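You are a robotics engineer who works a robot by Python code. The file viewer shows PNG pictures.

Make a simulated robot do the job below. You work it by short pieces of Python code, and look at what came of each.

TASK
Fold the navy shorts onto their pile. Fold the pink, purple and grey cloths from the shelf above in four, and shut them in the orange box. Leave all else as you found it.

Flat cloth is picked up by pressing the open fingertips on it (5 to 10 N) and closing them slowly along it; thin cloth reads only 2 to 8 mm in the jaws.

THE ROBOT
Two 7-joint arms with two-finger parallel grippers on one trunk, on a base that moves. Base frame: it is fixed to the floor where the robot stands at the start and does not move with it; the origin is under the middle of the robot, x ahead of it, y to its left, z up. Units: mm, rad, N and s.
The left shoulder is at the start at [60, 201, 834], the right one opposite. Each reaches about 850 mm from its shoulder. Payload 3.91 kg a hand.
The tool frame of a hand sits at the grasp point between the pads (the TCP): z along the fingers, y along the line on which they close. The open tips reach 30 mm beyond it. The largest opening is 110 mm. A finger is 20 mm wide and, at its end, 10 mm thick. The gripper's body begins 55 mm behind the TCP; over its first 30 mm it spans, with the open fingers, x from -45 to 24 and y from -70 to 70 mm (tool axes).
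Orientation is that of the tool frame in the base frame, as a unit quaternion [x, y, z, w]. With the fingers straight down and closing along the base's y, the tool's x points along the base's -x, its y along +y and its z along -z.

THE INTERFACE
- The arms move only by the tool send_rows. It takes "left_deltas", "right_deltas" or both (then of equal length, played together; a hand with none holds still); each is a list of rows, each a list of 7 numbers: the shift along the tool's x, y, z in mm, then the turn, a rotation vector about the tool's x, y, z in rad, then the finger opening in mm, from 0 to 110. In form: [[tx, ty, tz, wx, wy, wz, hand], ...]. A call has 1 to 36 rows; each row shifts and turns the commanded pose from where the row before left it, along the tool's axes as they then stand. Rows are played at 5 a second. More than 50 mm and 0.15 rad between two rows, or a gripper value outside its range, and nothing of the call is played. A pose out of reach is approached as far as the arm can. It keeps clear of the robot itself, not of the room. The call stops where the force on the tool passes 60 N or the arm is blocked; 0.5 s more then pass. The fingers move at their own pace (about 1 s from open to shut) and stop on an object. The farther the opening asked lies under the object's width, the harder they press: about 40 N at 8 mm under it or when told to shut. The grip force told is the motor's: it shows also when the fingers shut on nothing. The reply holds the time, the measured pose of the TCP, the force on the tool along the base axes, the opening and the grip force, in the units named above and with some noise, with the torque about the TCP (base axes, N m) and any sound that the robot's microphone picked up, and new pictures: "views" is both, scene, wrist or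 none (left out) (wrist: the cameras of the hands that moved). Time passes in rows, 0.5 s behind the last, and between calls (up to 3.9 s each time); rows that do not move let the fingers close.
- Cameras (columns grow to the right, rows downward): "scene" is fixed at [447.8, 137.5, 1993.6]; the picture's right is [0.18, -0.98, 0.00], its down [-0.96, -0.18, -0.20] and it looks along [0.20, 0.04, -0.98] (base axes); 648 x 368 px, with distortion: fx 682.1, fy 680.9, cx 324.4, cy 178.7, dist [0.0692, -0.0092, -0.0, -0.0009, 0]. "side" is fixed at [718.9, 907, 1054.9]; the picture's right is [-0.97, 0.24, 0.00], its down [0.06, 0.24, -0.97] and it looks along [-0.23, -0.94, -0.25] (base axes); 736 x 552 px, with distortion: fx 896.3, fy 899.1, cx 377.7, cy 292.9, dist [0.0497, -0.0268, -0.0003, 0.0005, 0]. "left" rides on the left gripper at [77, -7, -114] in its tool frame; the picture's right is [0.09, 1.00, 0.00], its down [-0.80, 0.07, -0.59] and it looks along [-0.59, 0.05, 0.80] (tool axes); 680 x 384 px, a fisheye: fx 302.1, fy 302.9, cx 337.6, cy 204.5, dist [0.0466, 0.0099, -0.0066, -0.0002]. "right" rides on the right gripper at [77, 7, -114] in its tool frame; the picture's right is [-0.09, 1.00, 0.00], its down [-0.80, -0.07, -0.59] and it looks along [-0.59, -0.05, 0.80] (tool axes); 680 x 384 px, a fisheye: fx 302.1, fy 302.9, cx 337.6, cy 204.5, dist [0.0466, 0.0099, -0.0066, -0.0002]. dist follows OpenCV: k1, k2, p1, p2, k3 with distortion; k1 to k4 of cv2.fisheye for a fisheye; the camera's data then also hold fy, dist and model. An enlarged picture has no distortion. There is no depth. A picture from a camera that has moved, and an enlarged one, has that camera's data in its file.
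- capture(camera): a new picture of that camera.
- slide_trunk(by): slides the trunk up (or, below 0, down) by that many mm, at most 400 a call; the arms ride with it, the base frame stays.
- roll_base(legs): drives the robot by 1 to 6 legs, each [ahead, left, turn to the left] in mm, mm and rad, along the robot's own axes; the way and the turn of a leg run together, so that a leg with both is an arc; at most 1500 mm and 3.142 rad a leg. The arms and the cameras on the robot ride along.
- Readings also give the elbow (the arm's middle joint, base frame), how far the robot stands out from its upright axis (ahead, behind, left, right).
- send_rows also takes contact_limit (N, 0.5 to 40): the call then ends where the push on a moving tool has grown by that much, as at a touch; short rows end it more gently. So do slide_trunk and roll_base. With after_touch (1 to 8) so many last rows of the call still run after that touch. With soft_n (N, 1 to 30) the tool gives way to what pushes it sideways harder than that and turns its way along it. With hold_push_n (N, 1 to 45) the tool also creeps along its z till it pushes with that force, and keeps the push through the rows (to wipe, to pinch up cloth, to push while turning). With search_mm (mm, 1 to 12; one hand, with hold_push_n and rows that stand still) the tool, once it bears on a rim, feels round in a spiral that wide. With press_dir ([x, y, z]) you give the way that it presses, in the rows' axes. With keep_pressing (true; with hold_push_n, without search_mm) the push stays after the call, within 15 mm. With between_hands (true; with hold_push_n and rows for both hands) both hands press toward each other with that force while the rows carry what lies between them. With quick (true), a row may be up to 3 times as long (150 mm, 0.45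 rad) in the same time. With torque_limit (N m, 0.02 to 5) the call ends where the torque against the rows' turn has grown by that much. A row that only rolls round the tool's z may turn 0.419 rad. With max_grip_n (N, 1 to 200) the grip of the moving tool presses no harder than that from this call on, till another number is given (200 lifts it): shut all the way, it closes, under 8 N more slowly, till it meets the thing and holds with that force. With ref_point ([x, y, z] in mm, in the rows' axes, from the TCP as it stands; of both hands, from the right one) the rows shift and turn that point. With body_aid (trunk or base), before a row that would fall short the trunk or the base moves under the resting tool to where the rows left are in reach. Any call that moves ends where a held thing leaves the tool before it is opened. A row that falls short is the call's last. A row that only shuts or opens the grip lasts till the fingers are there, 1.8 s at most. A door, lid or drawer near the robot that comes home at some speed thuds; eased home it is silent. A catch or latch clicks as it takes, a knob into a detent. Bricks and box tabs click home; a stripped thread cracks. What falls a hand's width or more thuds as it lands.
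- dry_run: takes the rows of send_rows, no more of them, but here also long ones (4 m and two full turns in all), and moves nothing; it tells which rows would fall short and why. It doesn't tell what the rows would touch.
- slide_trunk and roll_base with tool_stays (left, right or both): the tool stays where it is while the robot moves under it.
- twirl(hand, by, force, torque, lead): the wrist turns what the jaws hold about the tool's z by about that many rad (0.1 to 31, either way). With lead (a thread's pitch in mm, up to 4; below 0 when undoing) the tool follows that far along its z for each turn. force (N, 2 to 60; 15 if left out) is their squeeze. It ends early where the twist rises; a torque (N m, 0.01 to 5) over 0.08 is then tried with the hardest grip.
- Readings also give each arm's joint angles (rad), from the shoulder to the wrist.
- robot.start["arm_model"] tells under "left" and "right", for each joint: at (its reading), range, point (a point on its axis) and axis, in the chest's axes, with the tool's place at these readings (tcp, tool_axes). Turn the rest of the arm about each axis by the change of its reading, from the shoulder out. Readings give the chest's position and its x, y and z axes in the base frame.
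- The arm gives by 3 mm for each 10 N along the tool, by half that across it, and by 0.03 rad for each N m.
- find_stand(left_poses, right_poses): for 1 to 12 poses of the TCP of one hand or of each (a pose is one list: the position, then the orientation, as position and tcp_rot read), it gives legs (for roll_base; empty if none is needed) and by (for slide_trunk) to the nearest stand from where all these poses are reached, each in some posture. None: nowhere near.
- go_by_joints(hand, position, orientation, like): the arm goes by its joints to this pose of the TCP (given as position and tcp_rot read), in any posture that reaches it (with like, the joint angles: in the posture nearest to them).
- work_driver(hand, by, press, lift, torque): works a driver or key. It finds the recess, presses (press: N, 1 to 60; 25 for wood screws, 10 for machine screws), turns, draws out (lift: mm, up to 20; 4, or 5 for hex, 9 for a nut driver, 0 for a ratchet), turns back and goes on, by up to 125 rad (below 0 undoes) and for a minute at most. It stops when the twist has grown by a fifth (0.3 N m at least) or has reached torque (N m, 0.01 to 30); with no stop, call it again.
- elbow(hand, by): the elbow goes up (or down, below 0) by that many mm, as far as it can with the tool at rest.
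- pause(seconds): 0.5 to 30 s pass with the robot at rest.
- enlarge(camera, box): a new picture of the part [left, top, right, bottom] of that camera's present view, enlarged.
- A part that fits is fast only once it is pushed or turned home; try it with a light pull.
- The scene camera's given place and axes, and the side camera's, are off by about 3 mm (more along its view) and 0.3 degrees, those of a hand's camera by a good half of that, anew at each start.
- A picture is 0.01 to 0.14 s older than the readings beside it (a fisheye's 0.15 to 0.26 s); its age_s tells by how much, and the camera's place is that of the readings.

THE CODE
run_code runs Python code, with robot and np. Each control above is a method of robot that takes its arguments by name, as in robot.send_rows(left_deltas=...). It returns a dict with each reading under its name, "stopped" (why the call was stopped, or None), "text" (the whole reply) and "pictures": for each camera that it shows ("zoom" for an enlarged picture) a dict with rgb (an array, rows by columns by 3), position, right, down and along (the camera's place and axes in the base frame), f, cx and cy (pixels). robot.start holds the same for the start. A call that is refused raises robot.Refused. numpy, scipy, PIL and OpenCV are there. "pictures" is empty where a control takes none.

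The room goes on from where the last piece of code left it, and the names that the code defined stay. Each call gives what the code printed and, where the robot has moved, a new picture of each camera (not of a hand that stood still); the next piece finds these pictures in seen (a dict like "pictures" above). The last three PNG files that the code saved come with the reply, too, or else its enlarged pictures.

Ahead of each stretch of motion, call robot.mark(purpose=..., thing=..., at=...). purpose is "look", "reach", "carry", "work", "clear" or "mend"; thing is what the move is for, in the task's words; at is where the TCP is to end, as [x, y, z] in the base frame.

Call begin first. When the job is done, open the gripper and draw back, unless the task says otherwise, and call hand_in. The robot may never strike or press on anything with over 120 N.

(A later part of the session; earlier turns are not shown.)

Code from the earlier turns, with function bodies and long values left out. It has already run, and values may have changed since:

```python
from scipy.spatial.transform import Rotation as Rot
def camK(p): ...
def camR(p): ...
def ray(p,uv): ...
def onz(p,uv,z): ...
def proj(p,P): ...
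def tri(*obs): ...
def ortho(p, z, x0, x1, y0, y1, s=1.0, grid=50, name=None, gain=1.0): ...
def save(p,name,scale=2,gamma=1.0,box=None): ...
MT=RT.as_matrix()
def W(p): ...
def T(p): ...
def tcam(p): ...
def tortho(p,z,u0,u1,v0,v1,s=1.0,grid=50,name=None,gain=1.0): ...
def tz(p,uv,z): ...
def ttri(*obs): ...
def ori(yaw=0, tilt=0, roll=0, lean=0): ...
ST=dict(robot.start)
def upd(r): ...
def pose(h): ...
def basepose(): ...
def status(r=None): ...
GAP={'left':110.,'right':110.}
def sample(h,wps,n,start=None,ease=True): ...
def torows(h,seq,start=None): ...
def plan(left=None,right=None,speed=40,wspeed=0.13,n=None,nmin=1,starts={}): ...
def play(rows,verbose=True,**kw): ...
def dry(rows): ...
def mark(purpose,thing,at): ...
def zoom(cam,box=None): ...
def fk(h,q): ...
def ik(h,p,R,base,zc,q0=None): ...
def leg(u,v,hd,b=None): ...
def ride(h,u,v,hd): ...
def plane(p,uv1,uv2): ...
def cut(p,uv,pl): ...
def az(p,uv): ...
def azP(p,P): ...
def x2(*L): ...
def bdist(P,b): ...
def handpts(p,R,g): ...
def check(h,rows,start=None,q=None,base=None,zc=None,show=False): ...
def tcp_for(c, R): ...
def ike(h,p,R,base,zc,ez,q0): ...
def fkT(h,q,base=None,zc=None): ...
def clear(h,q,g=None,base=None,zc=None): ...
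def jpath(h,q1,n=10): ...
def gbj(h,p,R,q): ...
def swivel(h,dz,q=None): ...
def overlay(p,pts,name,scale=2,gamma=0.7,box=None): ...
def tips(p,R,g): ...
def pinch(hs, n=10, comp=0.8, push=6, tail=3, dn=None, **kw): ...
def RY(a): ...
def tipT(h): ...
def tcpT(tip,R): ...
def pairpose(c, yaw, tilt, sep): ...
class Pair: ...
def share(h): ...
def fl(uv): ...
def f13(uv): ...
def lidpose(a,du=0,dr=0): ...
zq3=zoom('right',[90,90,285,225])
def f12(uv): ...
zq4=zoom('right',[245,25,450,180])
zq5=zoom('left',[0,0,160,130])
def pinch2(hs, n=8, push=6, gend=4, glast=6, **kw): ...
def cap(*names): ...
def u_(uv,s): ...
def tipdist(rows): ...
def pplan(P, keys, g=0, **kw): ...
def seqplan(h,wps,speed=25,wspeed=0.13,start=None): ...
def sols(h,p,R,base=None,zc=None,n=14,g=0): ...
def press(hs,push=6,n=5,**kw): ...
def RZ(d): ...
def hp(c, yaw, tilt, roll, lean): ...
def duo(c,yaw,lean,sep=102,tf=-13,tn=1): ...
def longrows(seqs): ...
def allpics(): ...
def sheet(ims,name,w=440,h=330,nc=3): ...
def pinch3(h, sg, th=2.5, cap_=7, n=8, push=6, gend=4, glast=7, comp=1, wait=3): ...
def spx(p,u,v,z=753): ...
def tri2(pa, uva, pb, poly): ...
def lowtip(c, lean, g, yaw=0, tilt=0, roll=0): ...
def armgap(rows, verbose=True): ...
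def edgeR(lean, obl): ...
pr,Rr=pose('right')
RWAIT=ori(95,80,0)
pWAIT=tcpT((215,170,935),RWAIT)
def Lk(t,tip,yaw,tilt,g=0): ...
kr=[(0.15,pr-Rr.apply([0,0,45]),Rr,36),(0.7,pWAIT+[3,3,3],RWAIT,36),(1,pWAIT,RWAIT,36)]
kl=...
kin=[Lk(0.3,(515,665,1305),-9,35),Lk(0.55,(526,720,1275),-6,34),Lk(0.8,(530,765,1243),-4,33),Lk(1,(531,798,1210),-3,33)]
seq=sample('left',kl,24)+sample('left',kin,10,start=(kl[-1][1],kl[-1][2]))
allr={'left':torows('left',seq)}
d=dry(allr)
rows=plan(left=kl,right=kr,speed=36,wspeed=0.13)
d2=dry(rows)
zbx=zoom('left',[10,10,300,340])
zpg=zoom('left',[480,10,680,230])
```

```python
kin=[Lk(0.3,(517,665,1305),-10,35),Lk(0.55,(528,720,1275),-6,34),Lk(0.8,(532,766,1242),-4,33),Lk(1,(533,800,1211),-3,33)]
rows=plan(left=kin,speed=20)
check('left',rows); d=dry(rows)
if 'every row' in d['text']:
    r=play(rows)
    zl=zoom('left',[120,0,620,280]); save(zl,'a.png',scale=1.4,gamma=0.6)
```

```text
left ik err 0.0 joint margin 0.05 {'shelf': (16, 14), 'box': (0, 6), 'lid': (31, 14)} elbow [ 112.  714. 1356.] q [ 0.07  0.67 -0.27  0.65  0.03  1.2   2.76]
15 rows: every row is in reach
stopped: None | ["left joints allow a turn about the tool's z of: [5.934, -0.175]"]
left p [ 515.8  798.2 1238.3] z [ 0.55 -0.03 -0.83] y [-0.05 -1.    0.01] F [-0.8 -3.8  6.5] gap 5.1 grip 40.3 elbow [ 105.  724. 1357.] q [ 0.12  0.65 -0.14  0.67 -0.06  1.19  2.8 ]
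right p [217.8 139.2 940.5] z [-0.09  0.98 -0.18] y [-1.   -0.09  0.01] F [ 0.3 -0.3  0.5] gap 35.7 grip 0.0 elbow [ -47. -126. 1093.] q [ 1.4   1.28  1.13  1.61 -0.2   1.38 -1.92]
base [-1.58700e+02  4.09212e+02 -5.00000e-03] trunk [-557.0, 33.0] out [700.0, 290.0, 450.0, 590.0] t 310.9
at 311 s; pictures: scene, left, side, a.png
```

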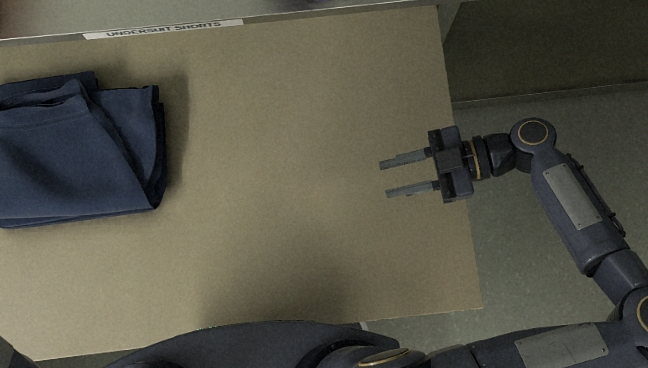

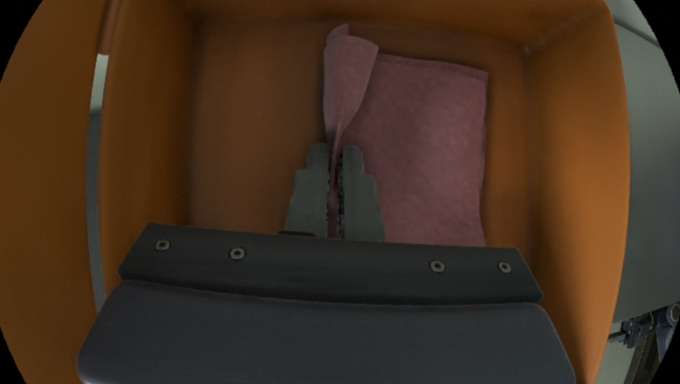

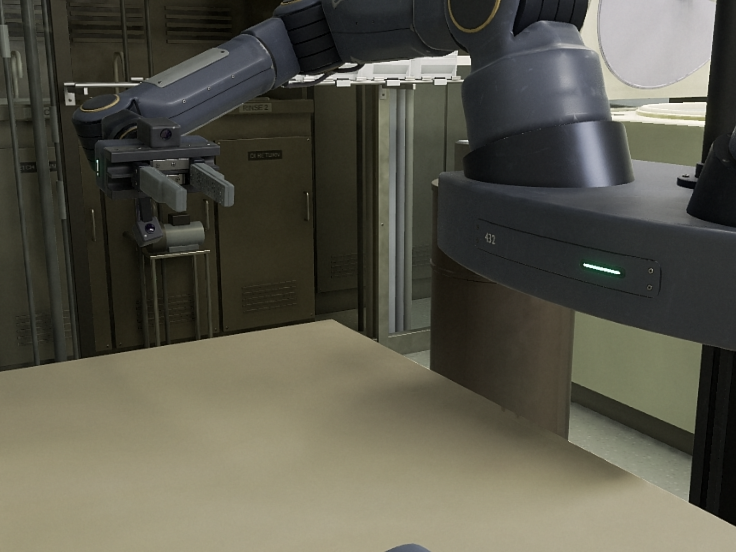

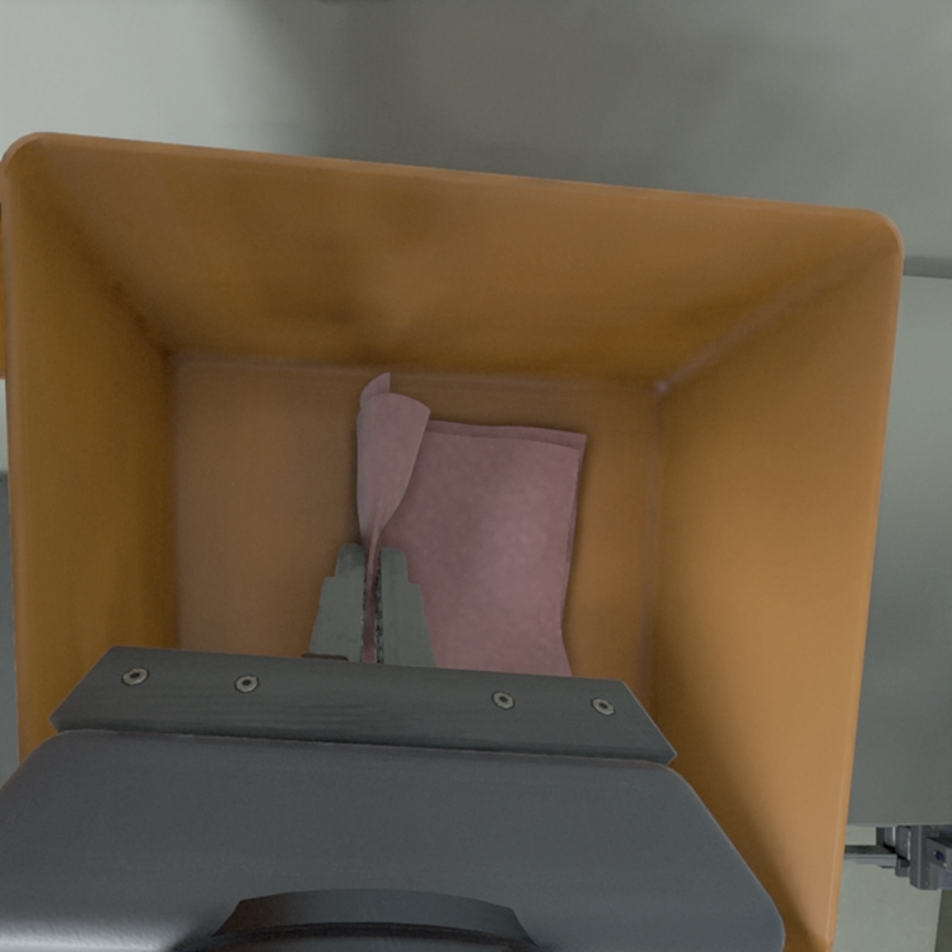

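```python
def contact(h):
    p,R=pose(h); F=np.array(ST[h+'_ft_force'])@MT; M=np.array(ST[h+'_moment'])@MT*1000
    r0=np.cross(F,M)/(F@F); f=F/np.linalg.norm(F)
    print('F',F.round(1),'M',M.round(0)); 
    for s in(-40,-20,0,20,40,60): print((p+r0+s*f).round(0),R.inv().apply(r0+s*f).round(0))
contact('left')
zb2=zl
tortho(zl,1197,420,660,640,900,s=3,name='a.png',gain=1.6)
print(ttri((zbx,spx(zbx,585,818,1275)),(zl,np.array([172,352])/1.4)))
print(ttri((zbx,spx(zbx,627,891,1275)),(zl,np.array([15,142])/1.4)),ttri((zbx,spx(zbx,627,656,1275)),(zl,np.array([893,222])/1.4)))
```

```text
F [-0.8 -3.8  6.5] M [-262.   -4.  -50.]
[ 524.  788. 1187.] [-21.   9.  48.]
[ 522.  778. 1204.] [-13.  20.  33.]
[ 520.  768. 1221.] [-5. 30. 18.]
[ 517.  758. 1238.] [ 3. 40.  2.]
[ 515.  748. 1255.] [ 11.  51. -13.]
[ 513.  738. 1272.] [ 19.  61. -28.]
(array([ 626.8,  892. , 1195.1]), [0.0, 0.0])
(array([ 628.7,  894.2, 1271.9]), [0.5, 0.5]) (array([ 627.8,  656.2, 1272.9]), [0.6, 0.6])
at 311 s; pictures: a.png
```

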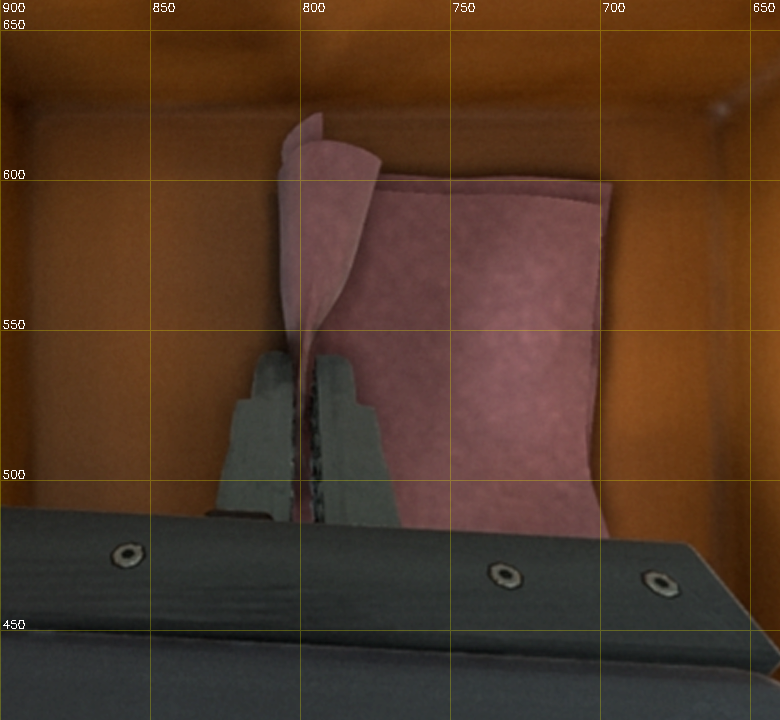

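```python
def Bk(t,tip,yaw,tilt,lean,g): R=Rot.from_euler('x',lean,degrees=True)*ori(yaw,tilt,180); return (t,tcpT(tip,R),R,g)
pl,Rl=pose('left')
ko=[Bk(0.35,(533,822,1215),-3,33,9,18),Bk(0.55,(533,834,1222),-3,33,13,18),Bk(0.8,(530,815,1275),-5,34,8,24),Bk(1,(515,770,1320),-9,35,0,30)]
rows=seqplan('left',[(pl+[0,0,2],Rl,18),(None,18),ko],speed=16,wspeed=0.1)
check('left',rows); d=dry(rows)
if 'every row' in d['text']:
    mark('clear','pink cloth',ko[-1][1]); r=play(rows)
    zl=zoom('left',[160,20,540,280]); save(zl,'b.png',scale=1.4,gamma=0.6); tortho(zl,1200,420,660,640,900,s=3,name='a.png',gain=1.6)
    ZPG2=zoom('left',[540,40,680,230])
```

```text
left ik err 0.9 joint margin 0.05 {'shelf': (17, 10), 'box': (0, 0), 'lid': (12, 14)} elbow [ 142.  706. 1331.] q [ 0.07  0.79 -0.1   0.08 -0.06  1.63  2.74]
25 rows: every row is in reach
stopped: None | ["left joints allow a turn about the tool's z of: [5.585, -0.175]"]
left p [ 498.6  775.2 1341.6] z [ 0.56 -0.08 -0.82] y [-0.15 -0.99 -0.01] F [-0.3  0.3  0.2] gap 30.9 grip 0.1 elbow [ 147.  706. 1323.] q [ 0.08  0.82 -0.08  0.03 -0.09  1.67  2.74]
right p [218.1 140.1 940.7] z [-0.09  0.98 -0.18] y [-1.   -0.09  0.01] F [ 0.3 -0.3  0.4] gap 35.7 grip 0.0 elbow [ -48. -125. 1093.] q [ 1.4   1.28  1.13  1.61 -0.2   1.38 -1.92]
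base [-1.58671e+02  4.09307e+02 -5.00000e-03] trunk [-557.0, 33.0] out [680.0, 290.0, 440.0, 590.0] t 316.5
at 317 s; pictures: scene, left, side, b.png, a.png
```

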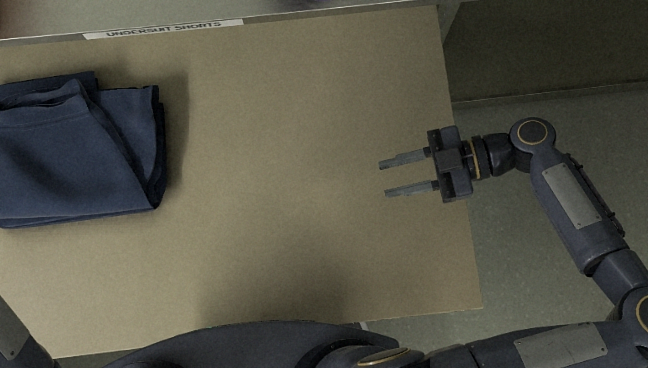

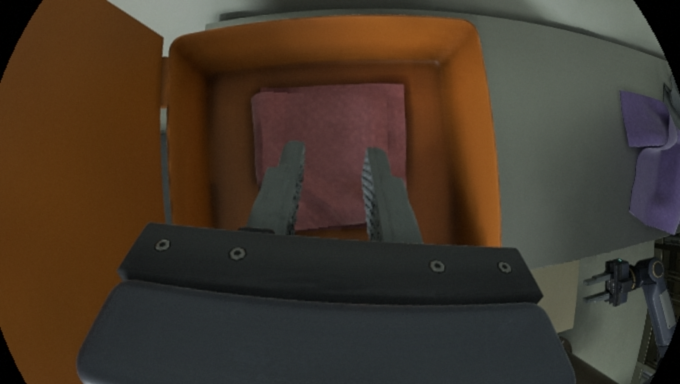

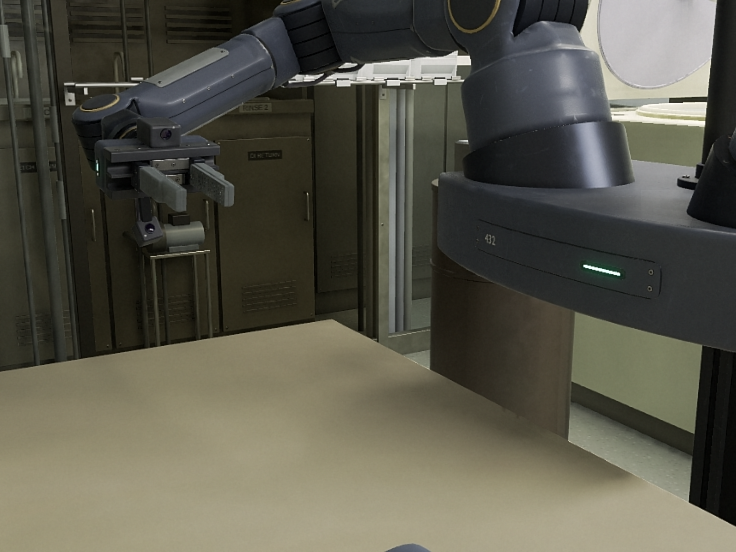

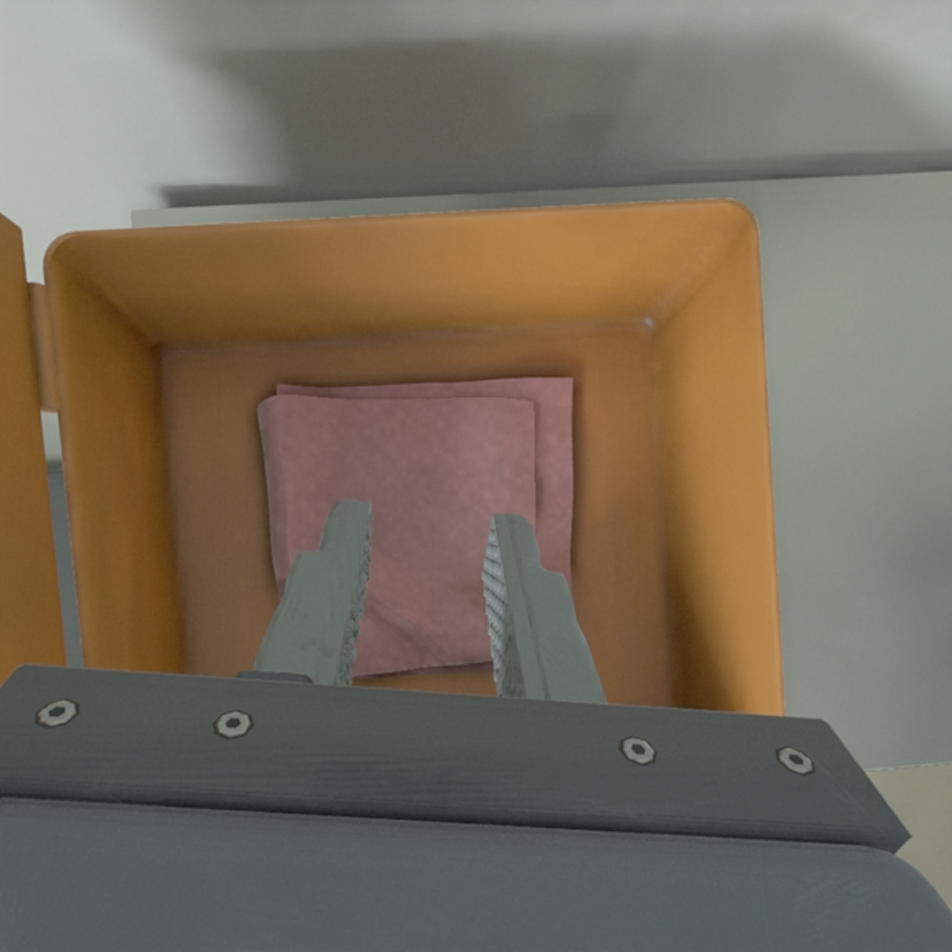

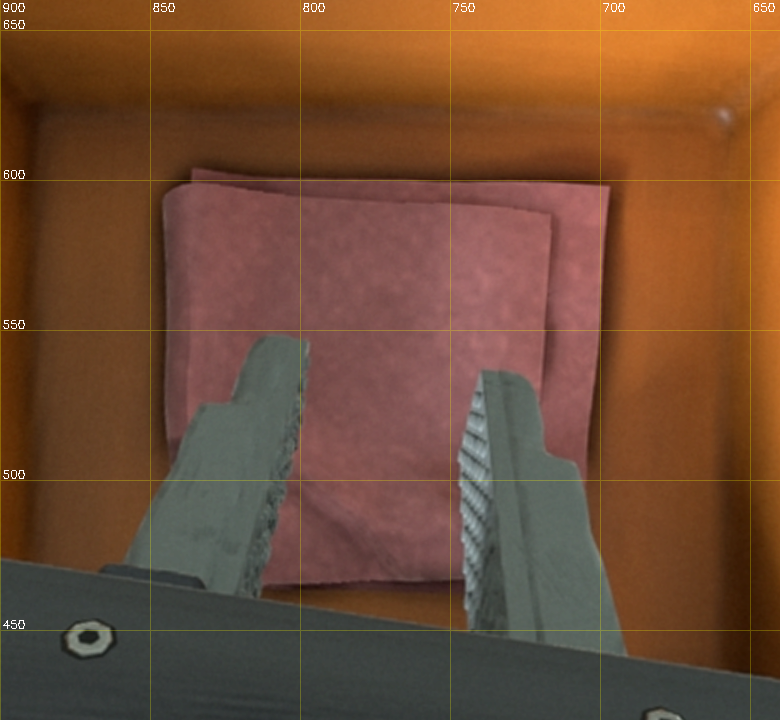

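```python
for nm,p in(('zq4',zq4),('zq3',zq3),('zq5',zq5)): print(nm,p['rgb'].shape,T(p['position']).round(0))
save(zq4,'a.png',scale=1.5,gamma=0.7)
tortho(ZPG2,1192,370,700,100,460,s=2.6,name='b.png',gain=1.4)
tortho(zq4,1192,370,700,100,460,s=2.6,name='c.png',gain=1.4)
```

```text
zq4 (680, 680, 3) [ 227.  253. 1445.]
zq3 (680, 680, 3) [ 175.  480. 1445.]
zq5 (680, 680, 3) [ 196.  538. 1392.]
at 317 s; pictures: a.png, b.png, c.png
```

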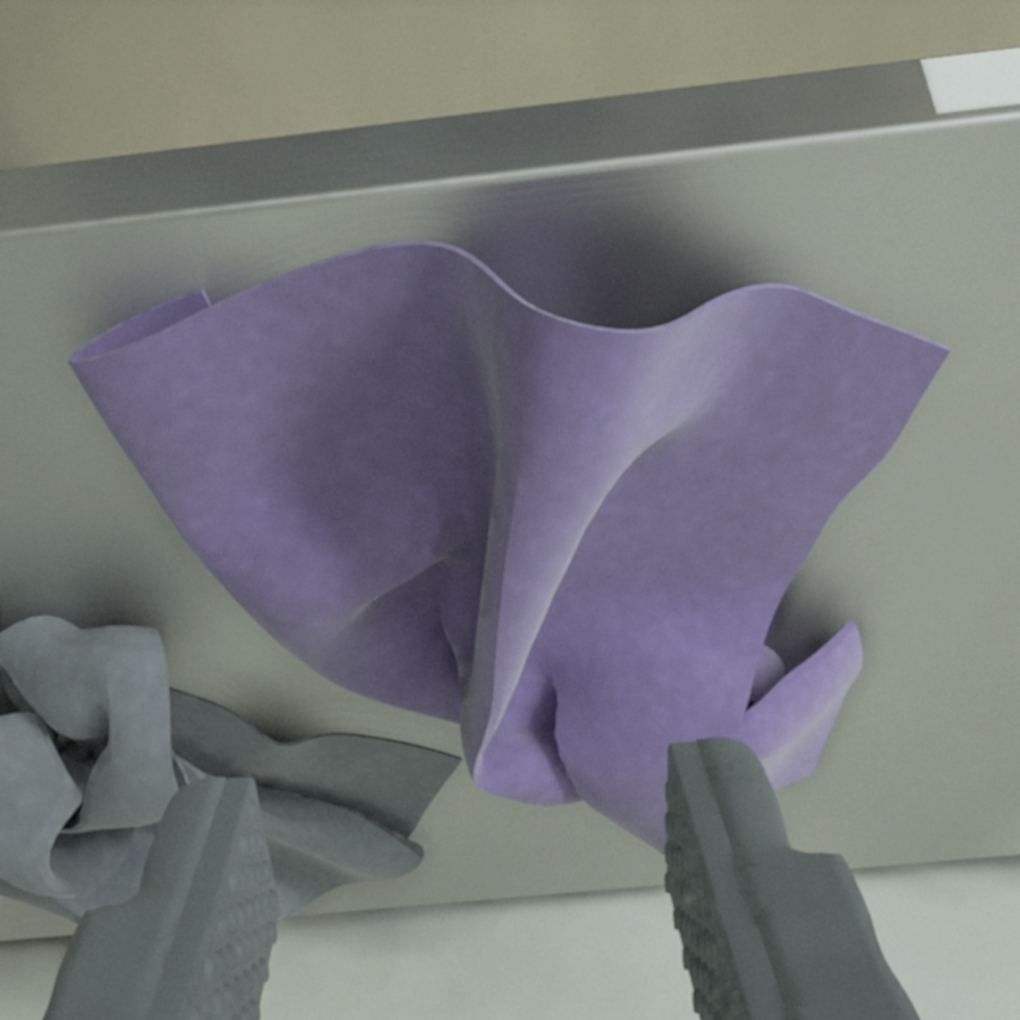

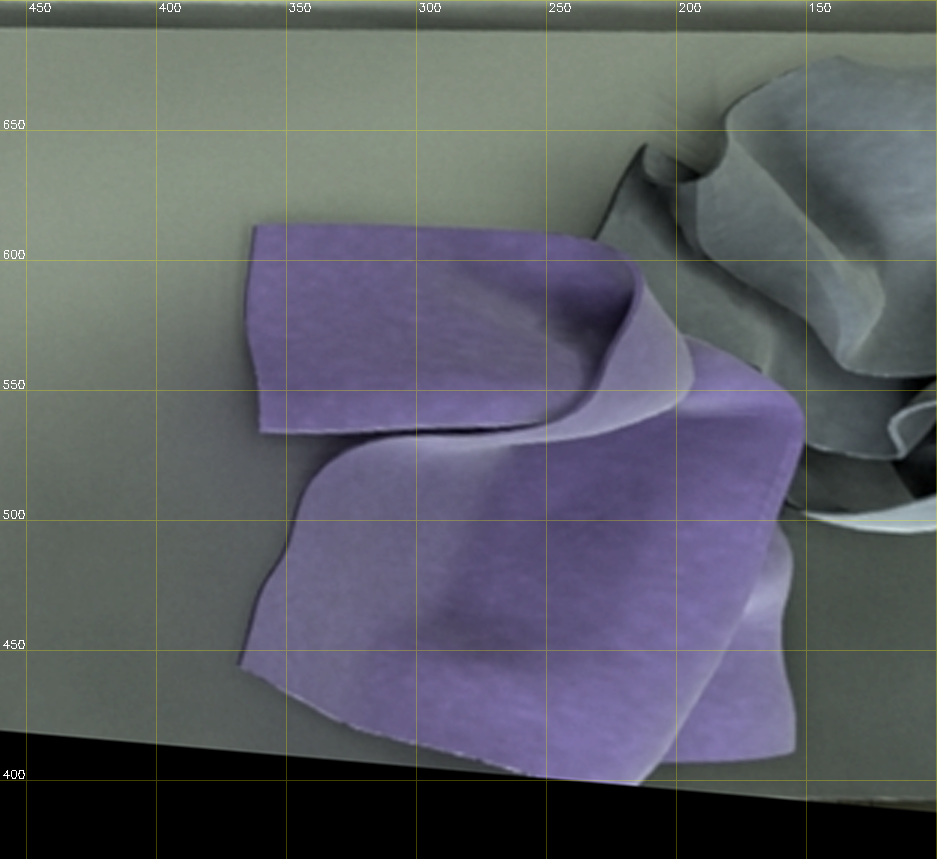

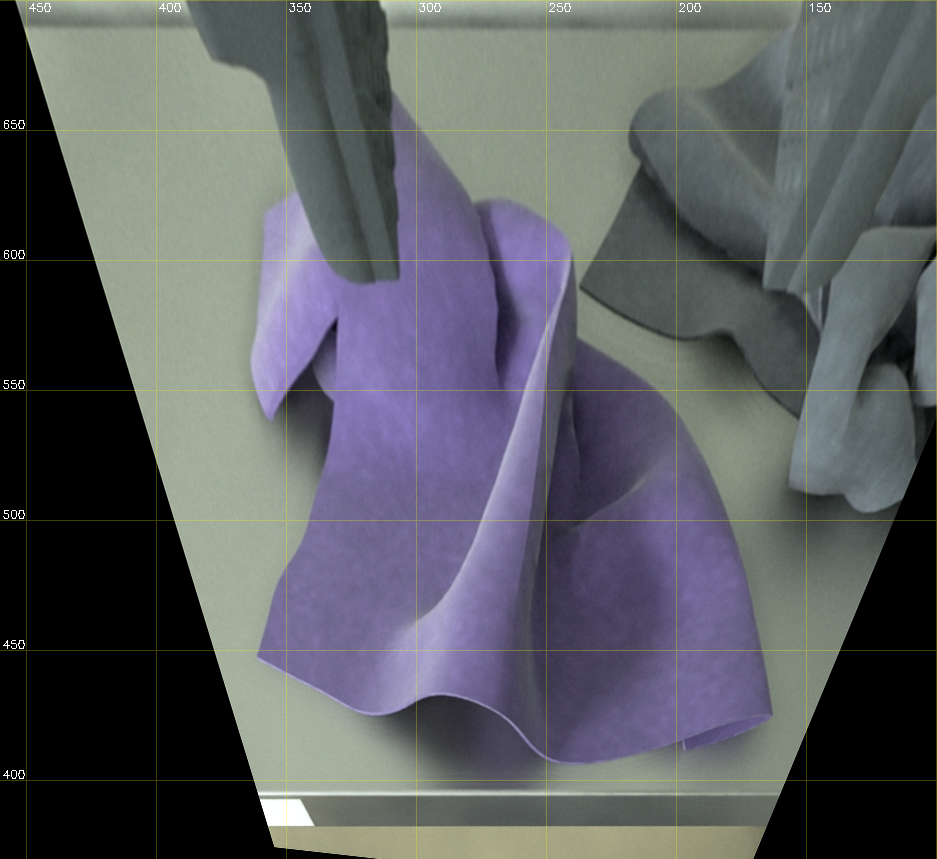

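```python
def hp2(c,yaw,tilt,roll,lean):
    R=RZ(yaw)*Rot.from_euler('x',lean,degrees=True)*ori(0,tilt,roll); return tcp_for(c,R),R
cp=np.array([455.6,350,1191.])
ph,Rh=hp2(cp+[-4,3,42],-16,18,0,-1.6)
kl=[(0.3,tcpT((470,640,1325),ori(-14,33,-130)),ori(-14,33,-130),33),(0.65,tcpT((450,470,1295),ori(-16,26,-62)),ori(-16,26,-62),33),(1,ph,Rh,33)]
rows=plan(left=kl,speed=36,wspeed=0.145)
check('left',rows); d=dry(rows)
if 'every row' in d['text']:
    mark('reach','purple cloth',tcp_for(cp,Rh)); r=play(rows)
    zl=zoom('left',[200,20,520,260]); save(zl,'b.png',scale=1.4,gamma=0.7); tortho(zl,1191,390,560,270,430,s=5,name='a.png',gain=1.2,grid=10)
```

```text
left ik err 0.0 joint margin 0.11 {'shelf': (42, 25), 'box': (31, 6), 'lid': (53, 0)} elbow [ 150.  515. 1320.] q [-0.57  1.07  0.26  0.24 -0.6   1.72  0.23]
26 rows: every row is in reach
stopped: None | ["left joints allow a turn about the tool's z of: [3.142, -2.793]"]
left p [ 451.9  352.5 1265.3] z [ 0.29 -0.11 -0.95] y [ 0.28  0.96 -0.03] F [-0.4  0.3  0.1] gap 30.9 grip 0.0 elbow [ 147.  521. 1327.] q [-0.56  1.04  0.24  0.29 -0.57  1.7   0.24]
right p [218.2 139.5 940.5] z [-0.09  0.98 -0.18] y [-1.   -0.09  0.01] F [ 0.4 -0.1  0.4] gap 35.7 grip 0.0 elbow [ -47. -126. 1093.] q [ 1.4   1.28  1.13  1.61 -0.2   1.38 -1.92]
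base [-1.58671e+02  4.09307e+02 -5.00000e-03] trunk [-557.0, 33.0] out [640.0, 290.0, 300.0, 590.0] t 322.5
at 322 s; pictures: scene, left, side, b.png, a.png
```

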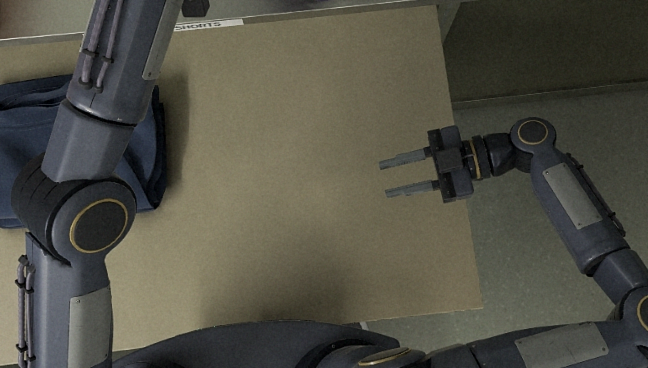

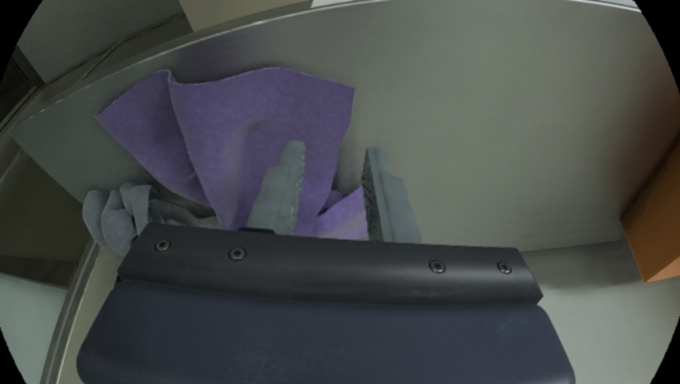

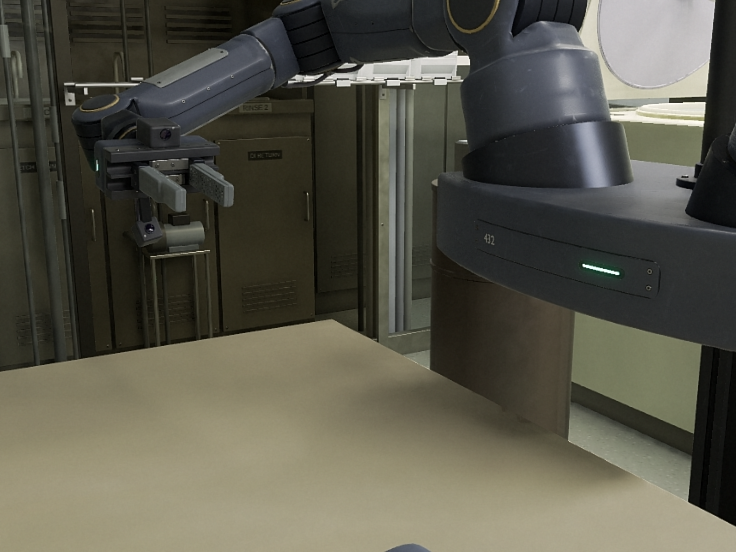

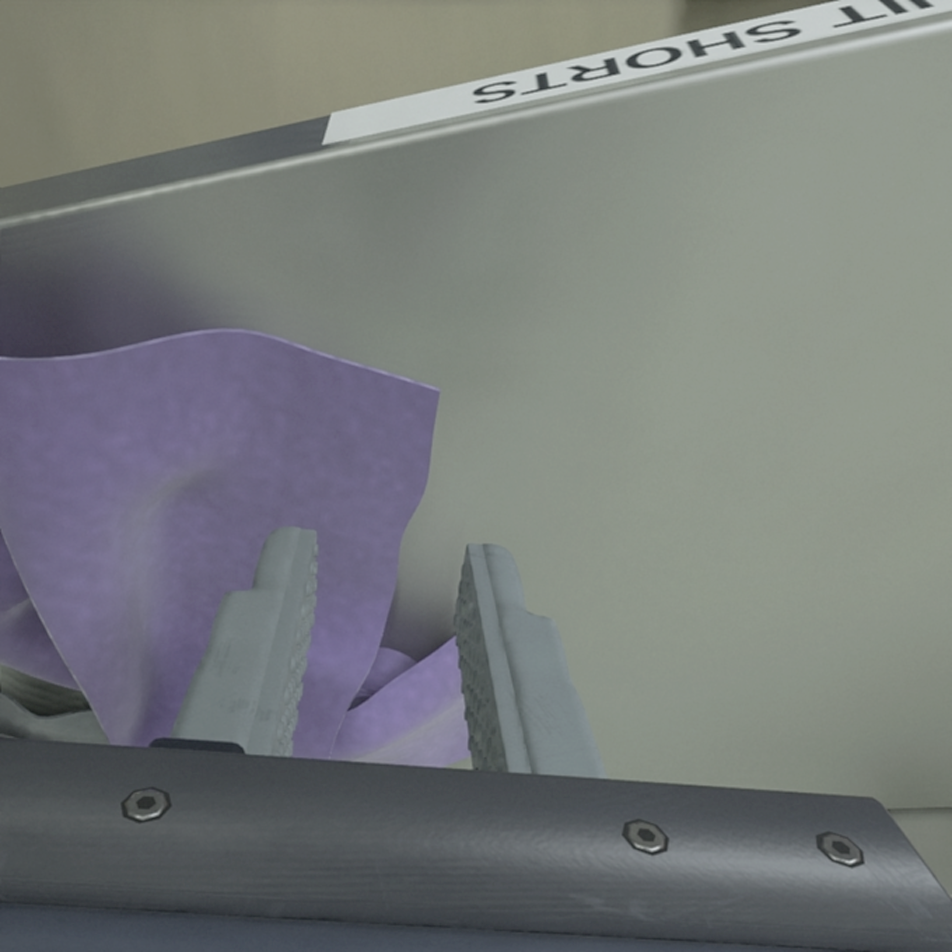

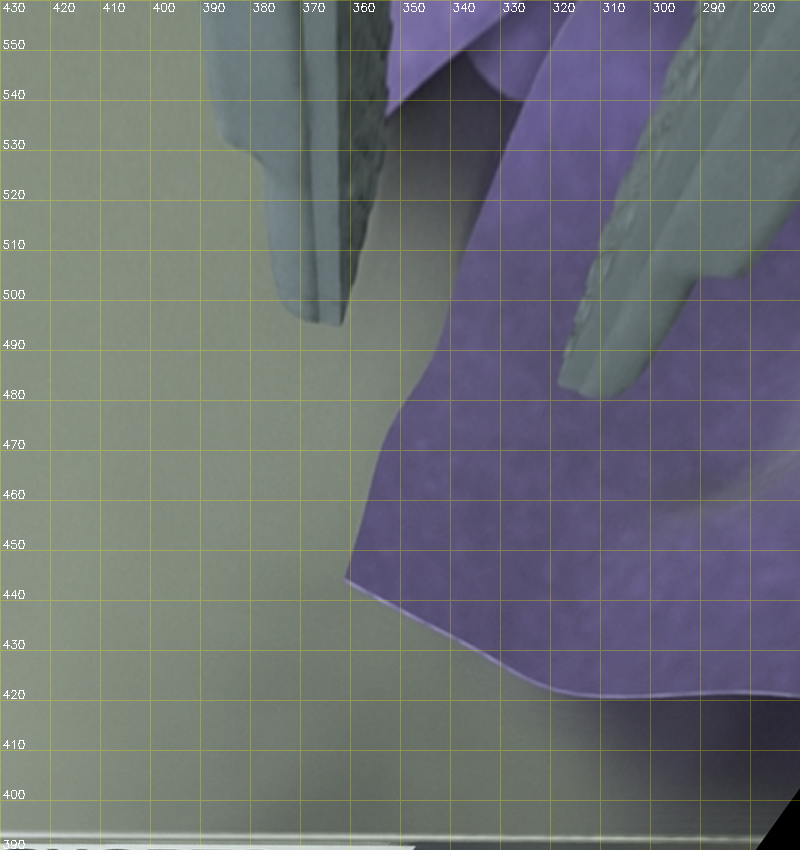

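```python
cp=np.array([453,347.8,1193.])
pe,Re=hp2(cp,-15,18,0,-1.8); GAP['left']=33
rows=plan(left=[(1,pe,Re,33)],speed=15,nmin=4)
r=play(rows,verbose=False)
r=press(['left'],push=6,n=6); share('left')
zl=zoom('left',[260,80,420,220]); save(zl,'b.png',scale=1.4,gamma=0.7)
```

```text
stopped: None | ["left joints allow a turn about the tool's z of: [3.316, -2.793]"]
left p [ 452.8  348.8 1222.8] z [ 0.29 -0.12 -0.95] y [ 0.26  0.96 -0.04] F [-0.7 -0.5  6.4] gap 31.3 grip 0.6 elbow [ 142.  547. 1341.] q [-0.51  0.96  0.24  0.58 -0.56  1.51  0.34]
right p [218.  139.6 940.5] z [-0.09  0.98 -0.18] y [-1.   -0.09  0.01] F [0.2 0.  0.4] gap 35.7 grip 0.0 elbow [ -47. -126. 1093.] q [ 1.4   1.28  1.13  1.61 -0.2   1.38 -1.92]
base [-1.58671e+02  4.09307e+02 -5.00000e-03] trunk [-557.0, 33.0] out [640.0, 290.0, 290.0, 590.0] t 325.0
left load offset along y -17.8 tips z [np.float64(1191.8), np.float64(1190.2)]
at 325 s; pictures: scene, left, side, b.png
```

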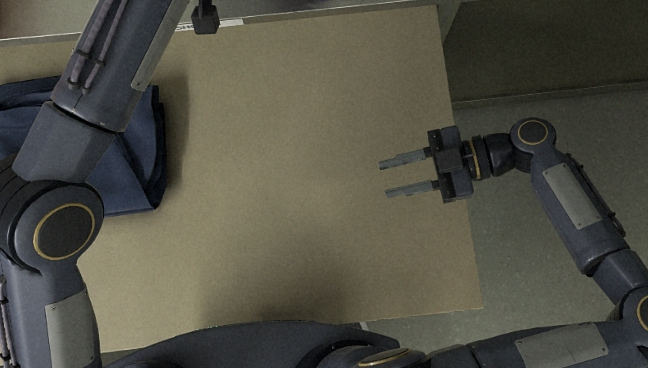

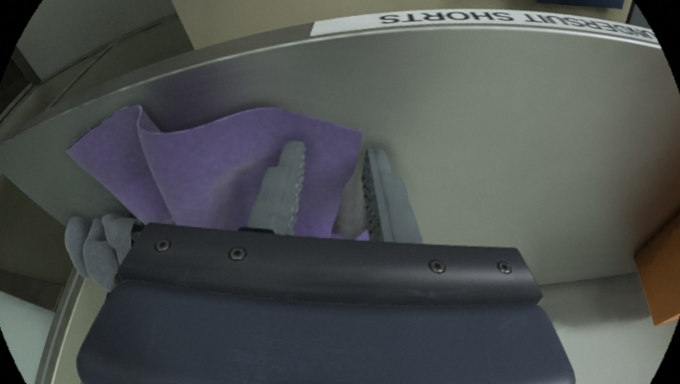

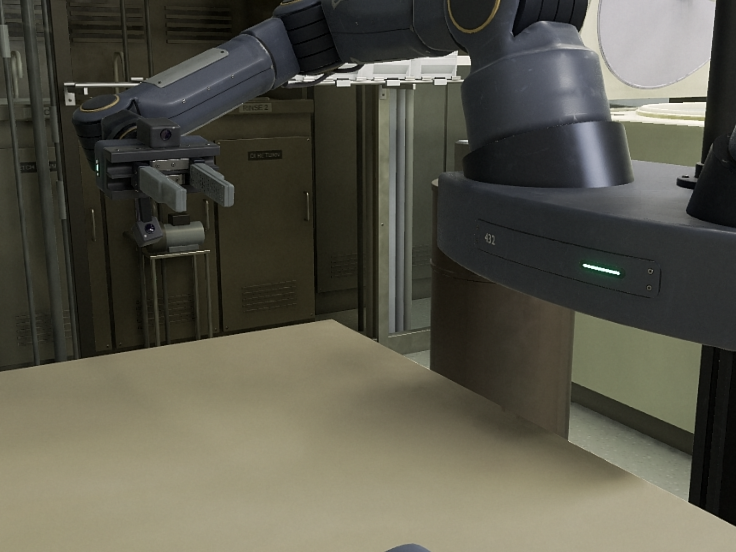

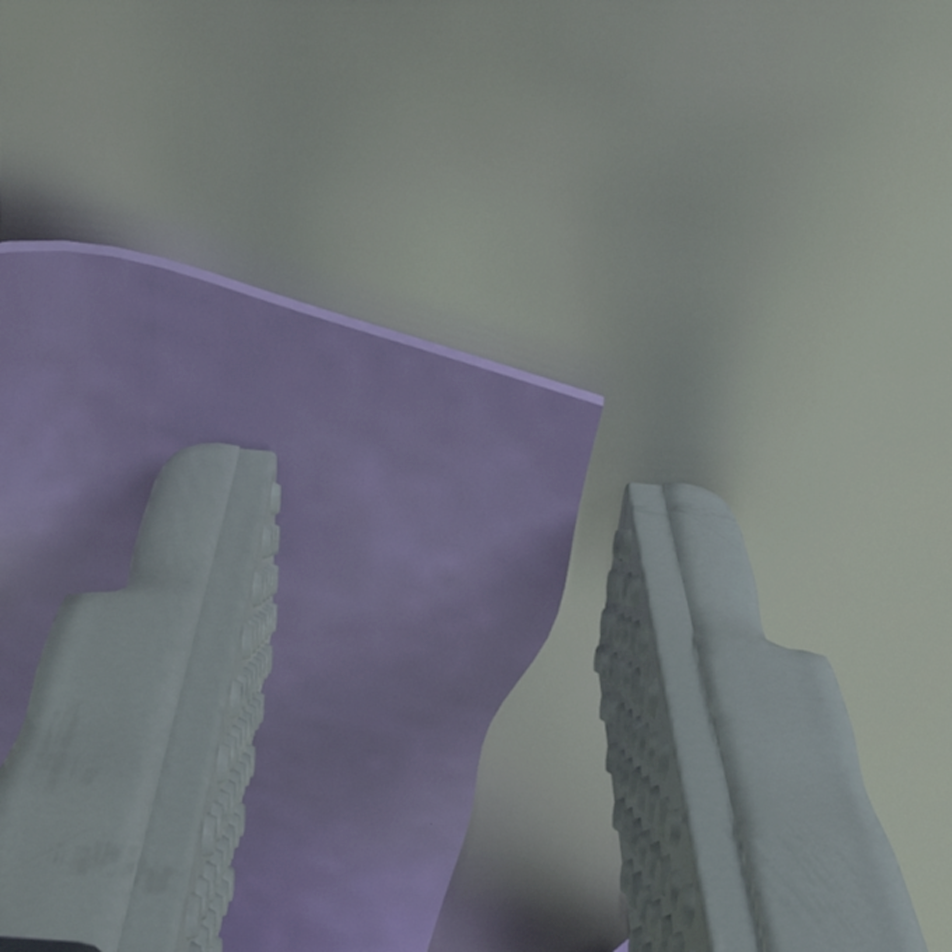

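```python
mark('work','purple cloth',pose('left')[0]+[-3,-13,0])
r=pinch3('left',-1,th=2.1,cap_=4.5,n=6,glast=6,wait=2)
zl=zoom('left',[260,80,420,220]); save(zl,'b.png',scale=1.4,gamma=0.7)
```

```text
tilt from 2.3 to 4.4
stopped: stopped in row 8 (left hand): the held thing left the tool; the commanded pose is now the measured one | ["left joints allow a turn about the tool's z of: [3.316, -2.793]", 'stopped in row 8 (left hand): the held thing left the tool; the commanded pose is now the measured one']
left p [ 451.1  340.5 1223.5] z [ 0.28 -0.15 -0.95] y [ 0.27  0.96 -0.07] F [-0.3  0.1  0.6] gap 4.8 grip 0.1 elbow [ 143.  546. 1340.] q [-0.51  0.96  0.25  0.57 -0.53  1.5   0.35]
right p [218.2 139.6 940.6] z [-0.09  0.98 -0.18] y [-1.   -0.09  0.01] F [0.2 0.  0.3] gap 35.7 grip 0.1 elbow [ -47. -126. 1093.] q [ 1.4   1.28  1.13  1.61 -0.2   1.38 -1.92]
base [-1.58700e+02  4.09212e+02 -5.00000e-03] trunk [-557.0, 33.0] out [640.0, 290.0, 290.0, 590.0] t 326.9
at 327 s; pictures: scene, left, side, b.png
```

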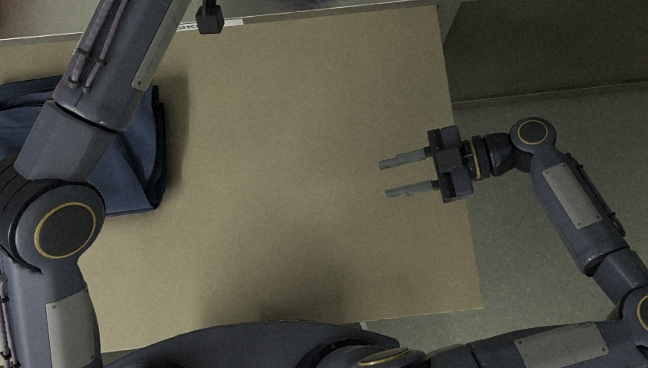

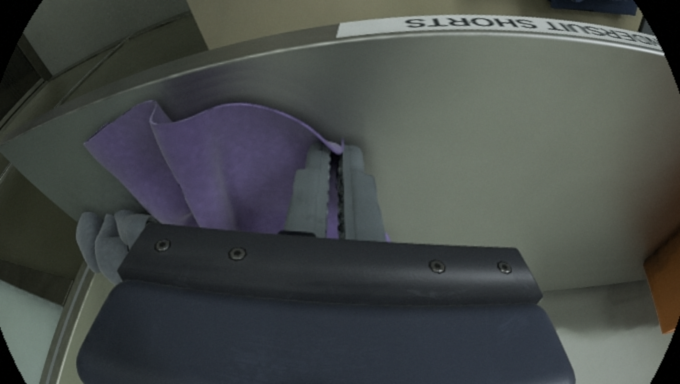

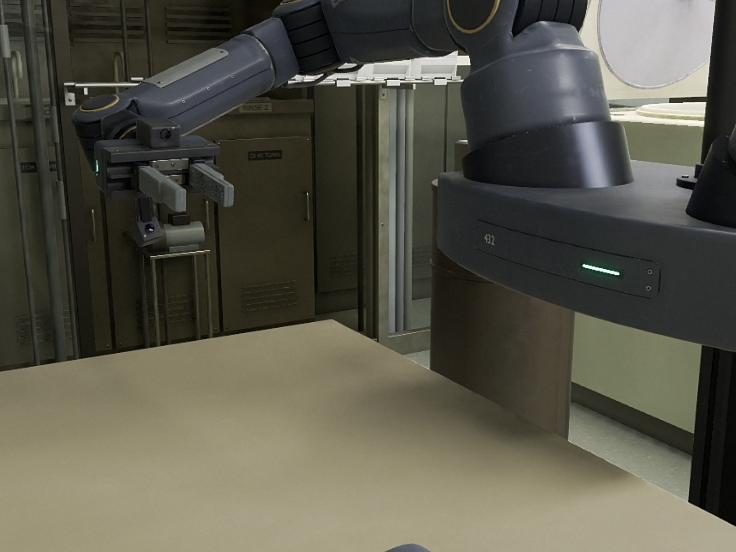

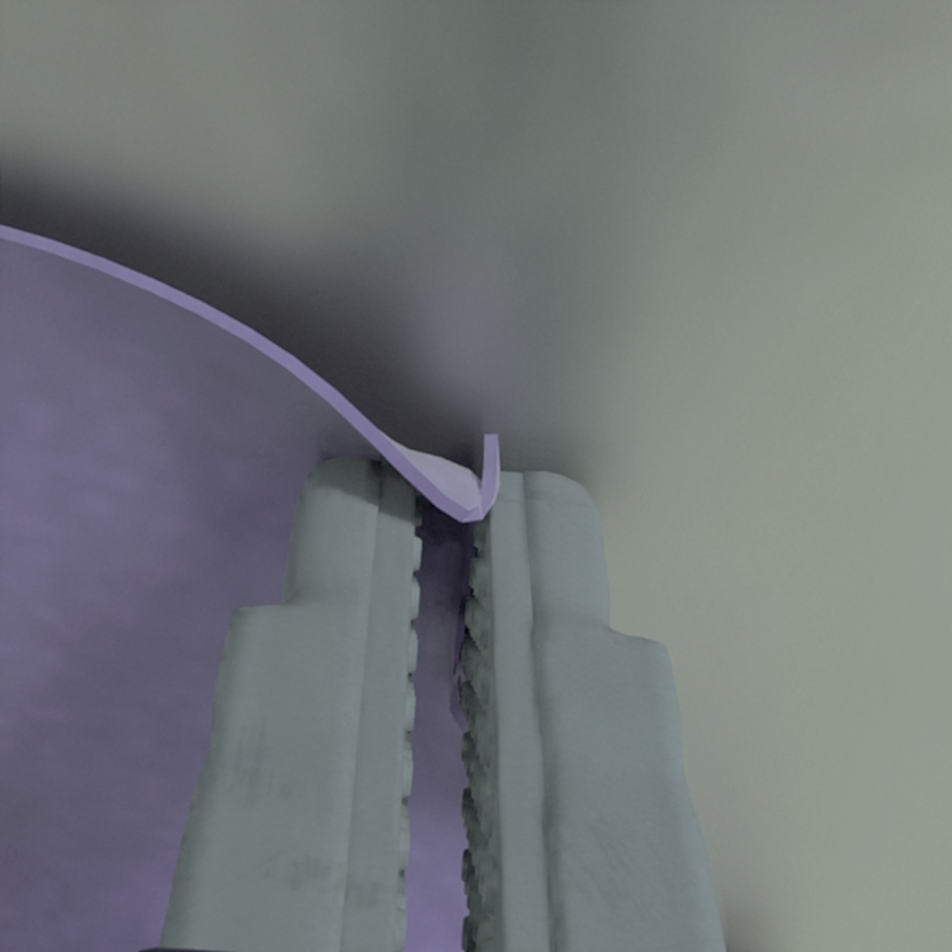

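```python
r=play({'left':[[0,0,0,0,0,0,0]]*2})
zl=zoom('left',[260,80,420,220]); save(zl,'b.png',scale=1.4,gamma=0.7)
```

```text
stopped: None | ["left joints allow a turn about the tool's z of: [3.316, -2.793]"]
left p [ 450.8  340.1 1223.5] z [ 0.28 -0.15 -0.95] y [ 0.27  0.96 -0.07] F [-0.9  0.3  1.6] gap 2.0 grip 33.3 elbow [ 143.  546. 1340.] q [-0.51  0.96  0.25  0.57 -0.53  1.5   0.35]
right p [218.1 139.7 940.6] z [-0.09  0.98 -0.18] y [-1.   -0.09  0.01] F [0.3 0.  0.3] gap 35.7 grip 0.0 elbow [ -47. -126. 1093.] q [ 1.4   1.28  1.13  1.61 -0.2   1.38 -1.92]
base [-1.58671e+02  4.09307e+02 -5.00000e-03] trunk [-557.0, 33.0] out [640.0, 290.0, 290.0, 590.0] t 327.9
at 328 s; pictures: scene, side, b.png
```

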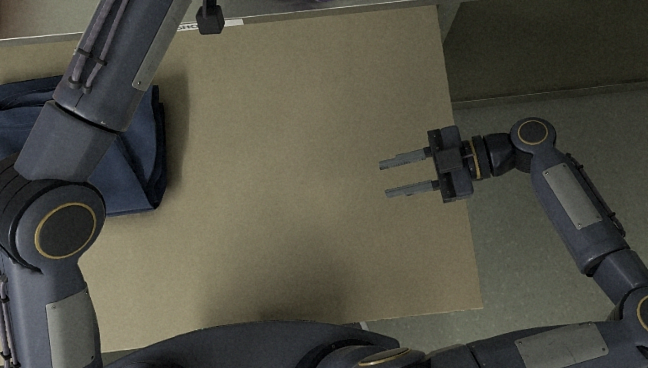

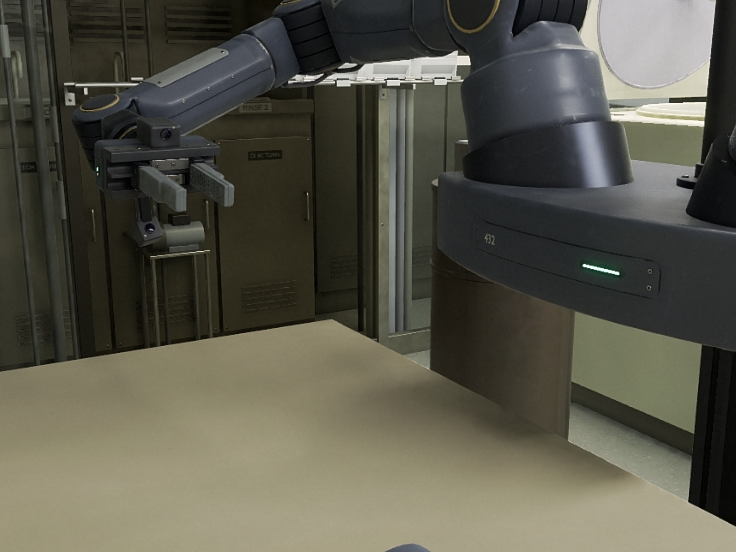

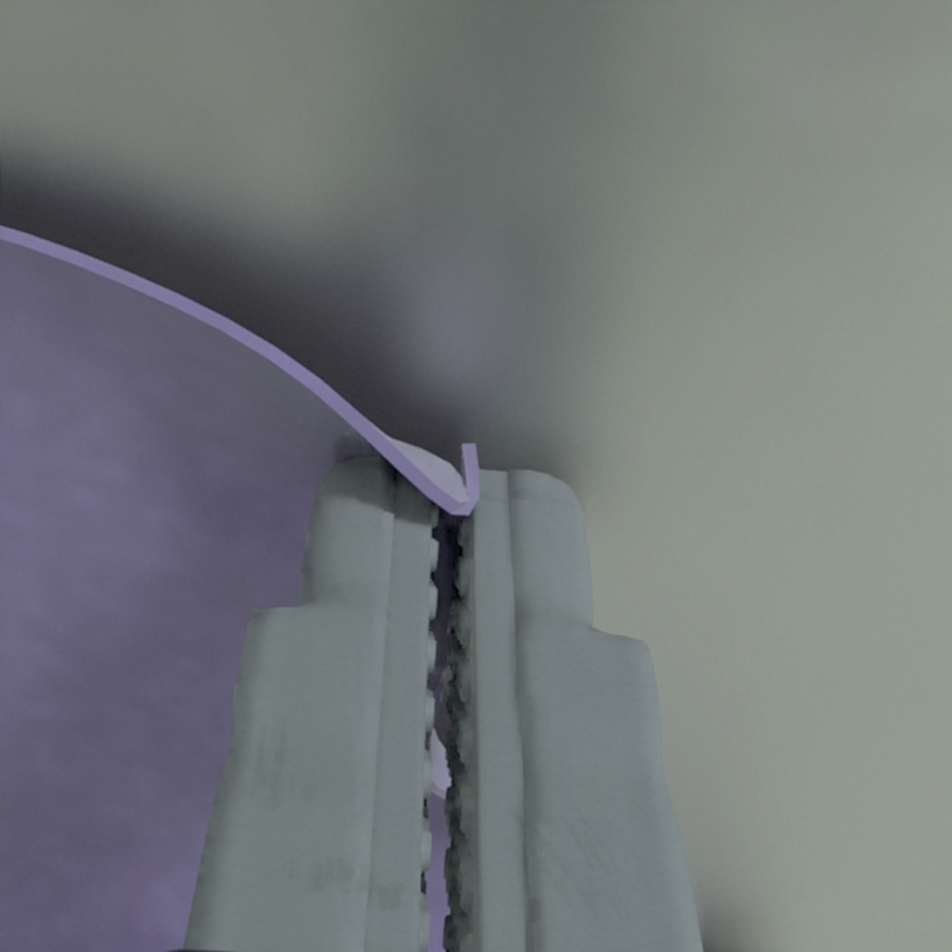

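```python
pl,Rl=pose('left')
RH=ori(-90,18,0)
kl=[(0.15,pl+[-14,6,26],Rl,0),(0.45,tcpT((350,385,1262),ori(-42,18,0)),ori(-42,18,0),0),(0.75,tcpT((255,400,1240),ori(-75,18,0)),ori(-75,18,0),0),(1,tcpT((210,400,1190),RH),RH,0)]
rows=plan(left=kl,speed=24,wspeed=0.12)
check('left',rows); d=dry(rows)
if 'every row' in d['text']:
    mark('carry','purple cloth',kl[-1][1]); r=play(rows)
```

```text
left ik err 0.0 joint margin 0.45 {'shelf': (5, 0)} elbow [1.000e+00 7.050e+02 1.421e+03] q [-0.16  0.3   0.61  1.6  -0.2   1.31 -0.76]
20 rows: every row is in reach
stopped: None | ["left joints allow a turn about the tool's z of: [2.967, -3.84]"]
left p [ 210.4  409.9 1217.1] z [-0.   -0.31 -0.95] y [ 1. -0. -0.] F [-0.3  0.3 -0.1] gap 2.0 grip 33.5 elbow [  -2.  705. 1422.] q [-0.17  0.29  0.58  1.61 -0.19  1.31 -0.78]
right p [218.2 139.6 940.5] z [-0.09  0.98 -0.18] y [-1.   -0.09  0.01] F [0.2 0.1 0.2] gap 35.7 grip 0.1 elbow [ -47. -126. 1093.] q [ 1.4   1.28  1.13  1.61 -0.2   1.38 -1.92]
base [-1.58671e+02  4.09307e+02 -5.00000e-03] trunk [-557.0, 33.0] out [450.0, 290.0, 370.0, 590.0] t 332.3
at 332 s; pictures: scene, left, side
```

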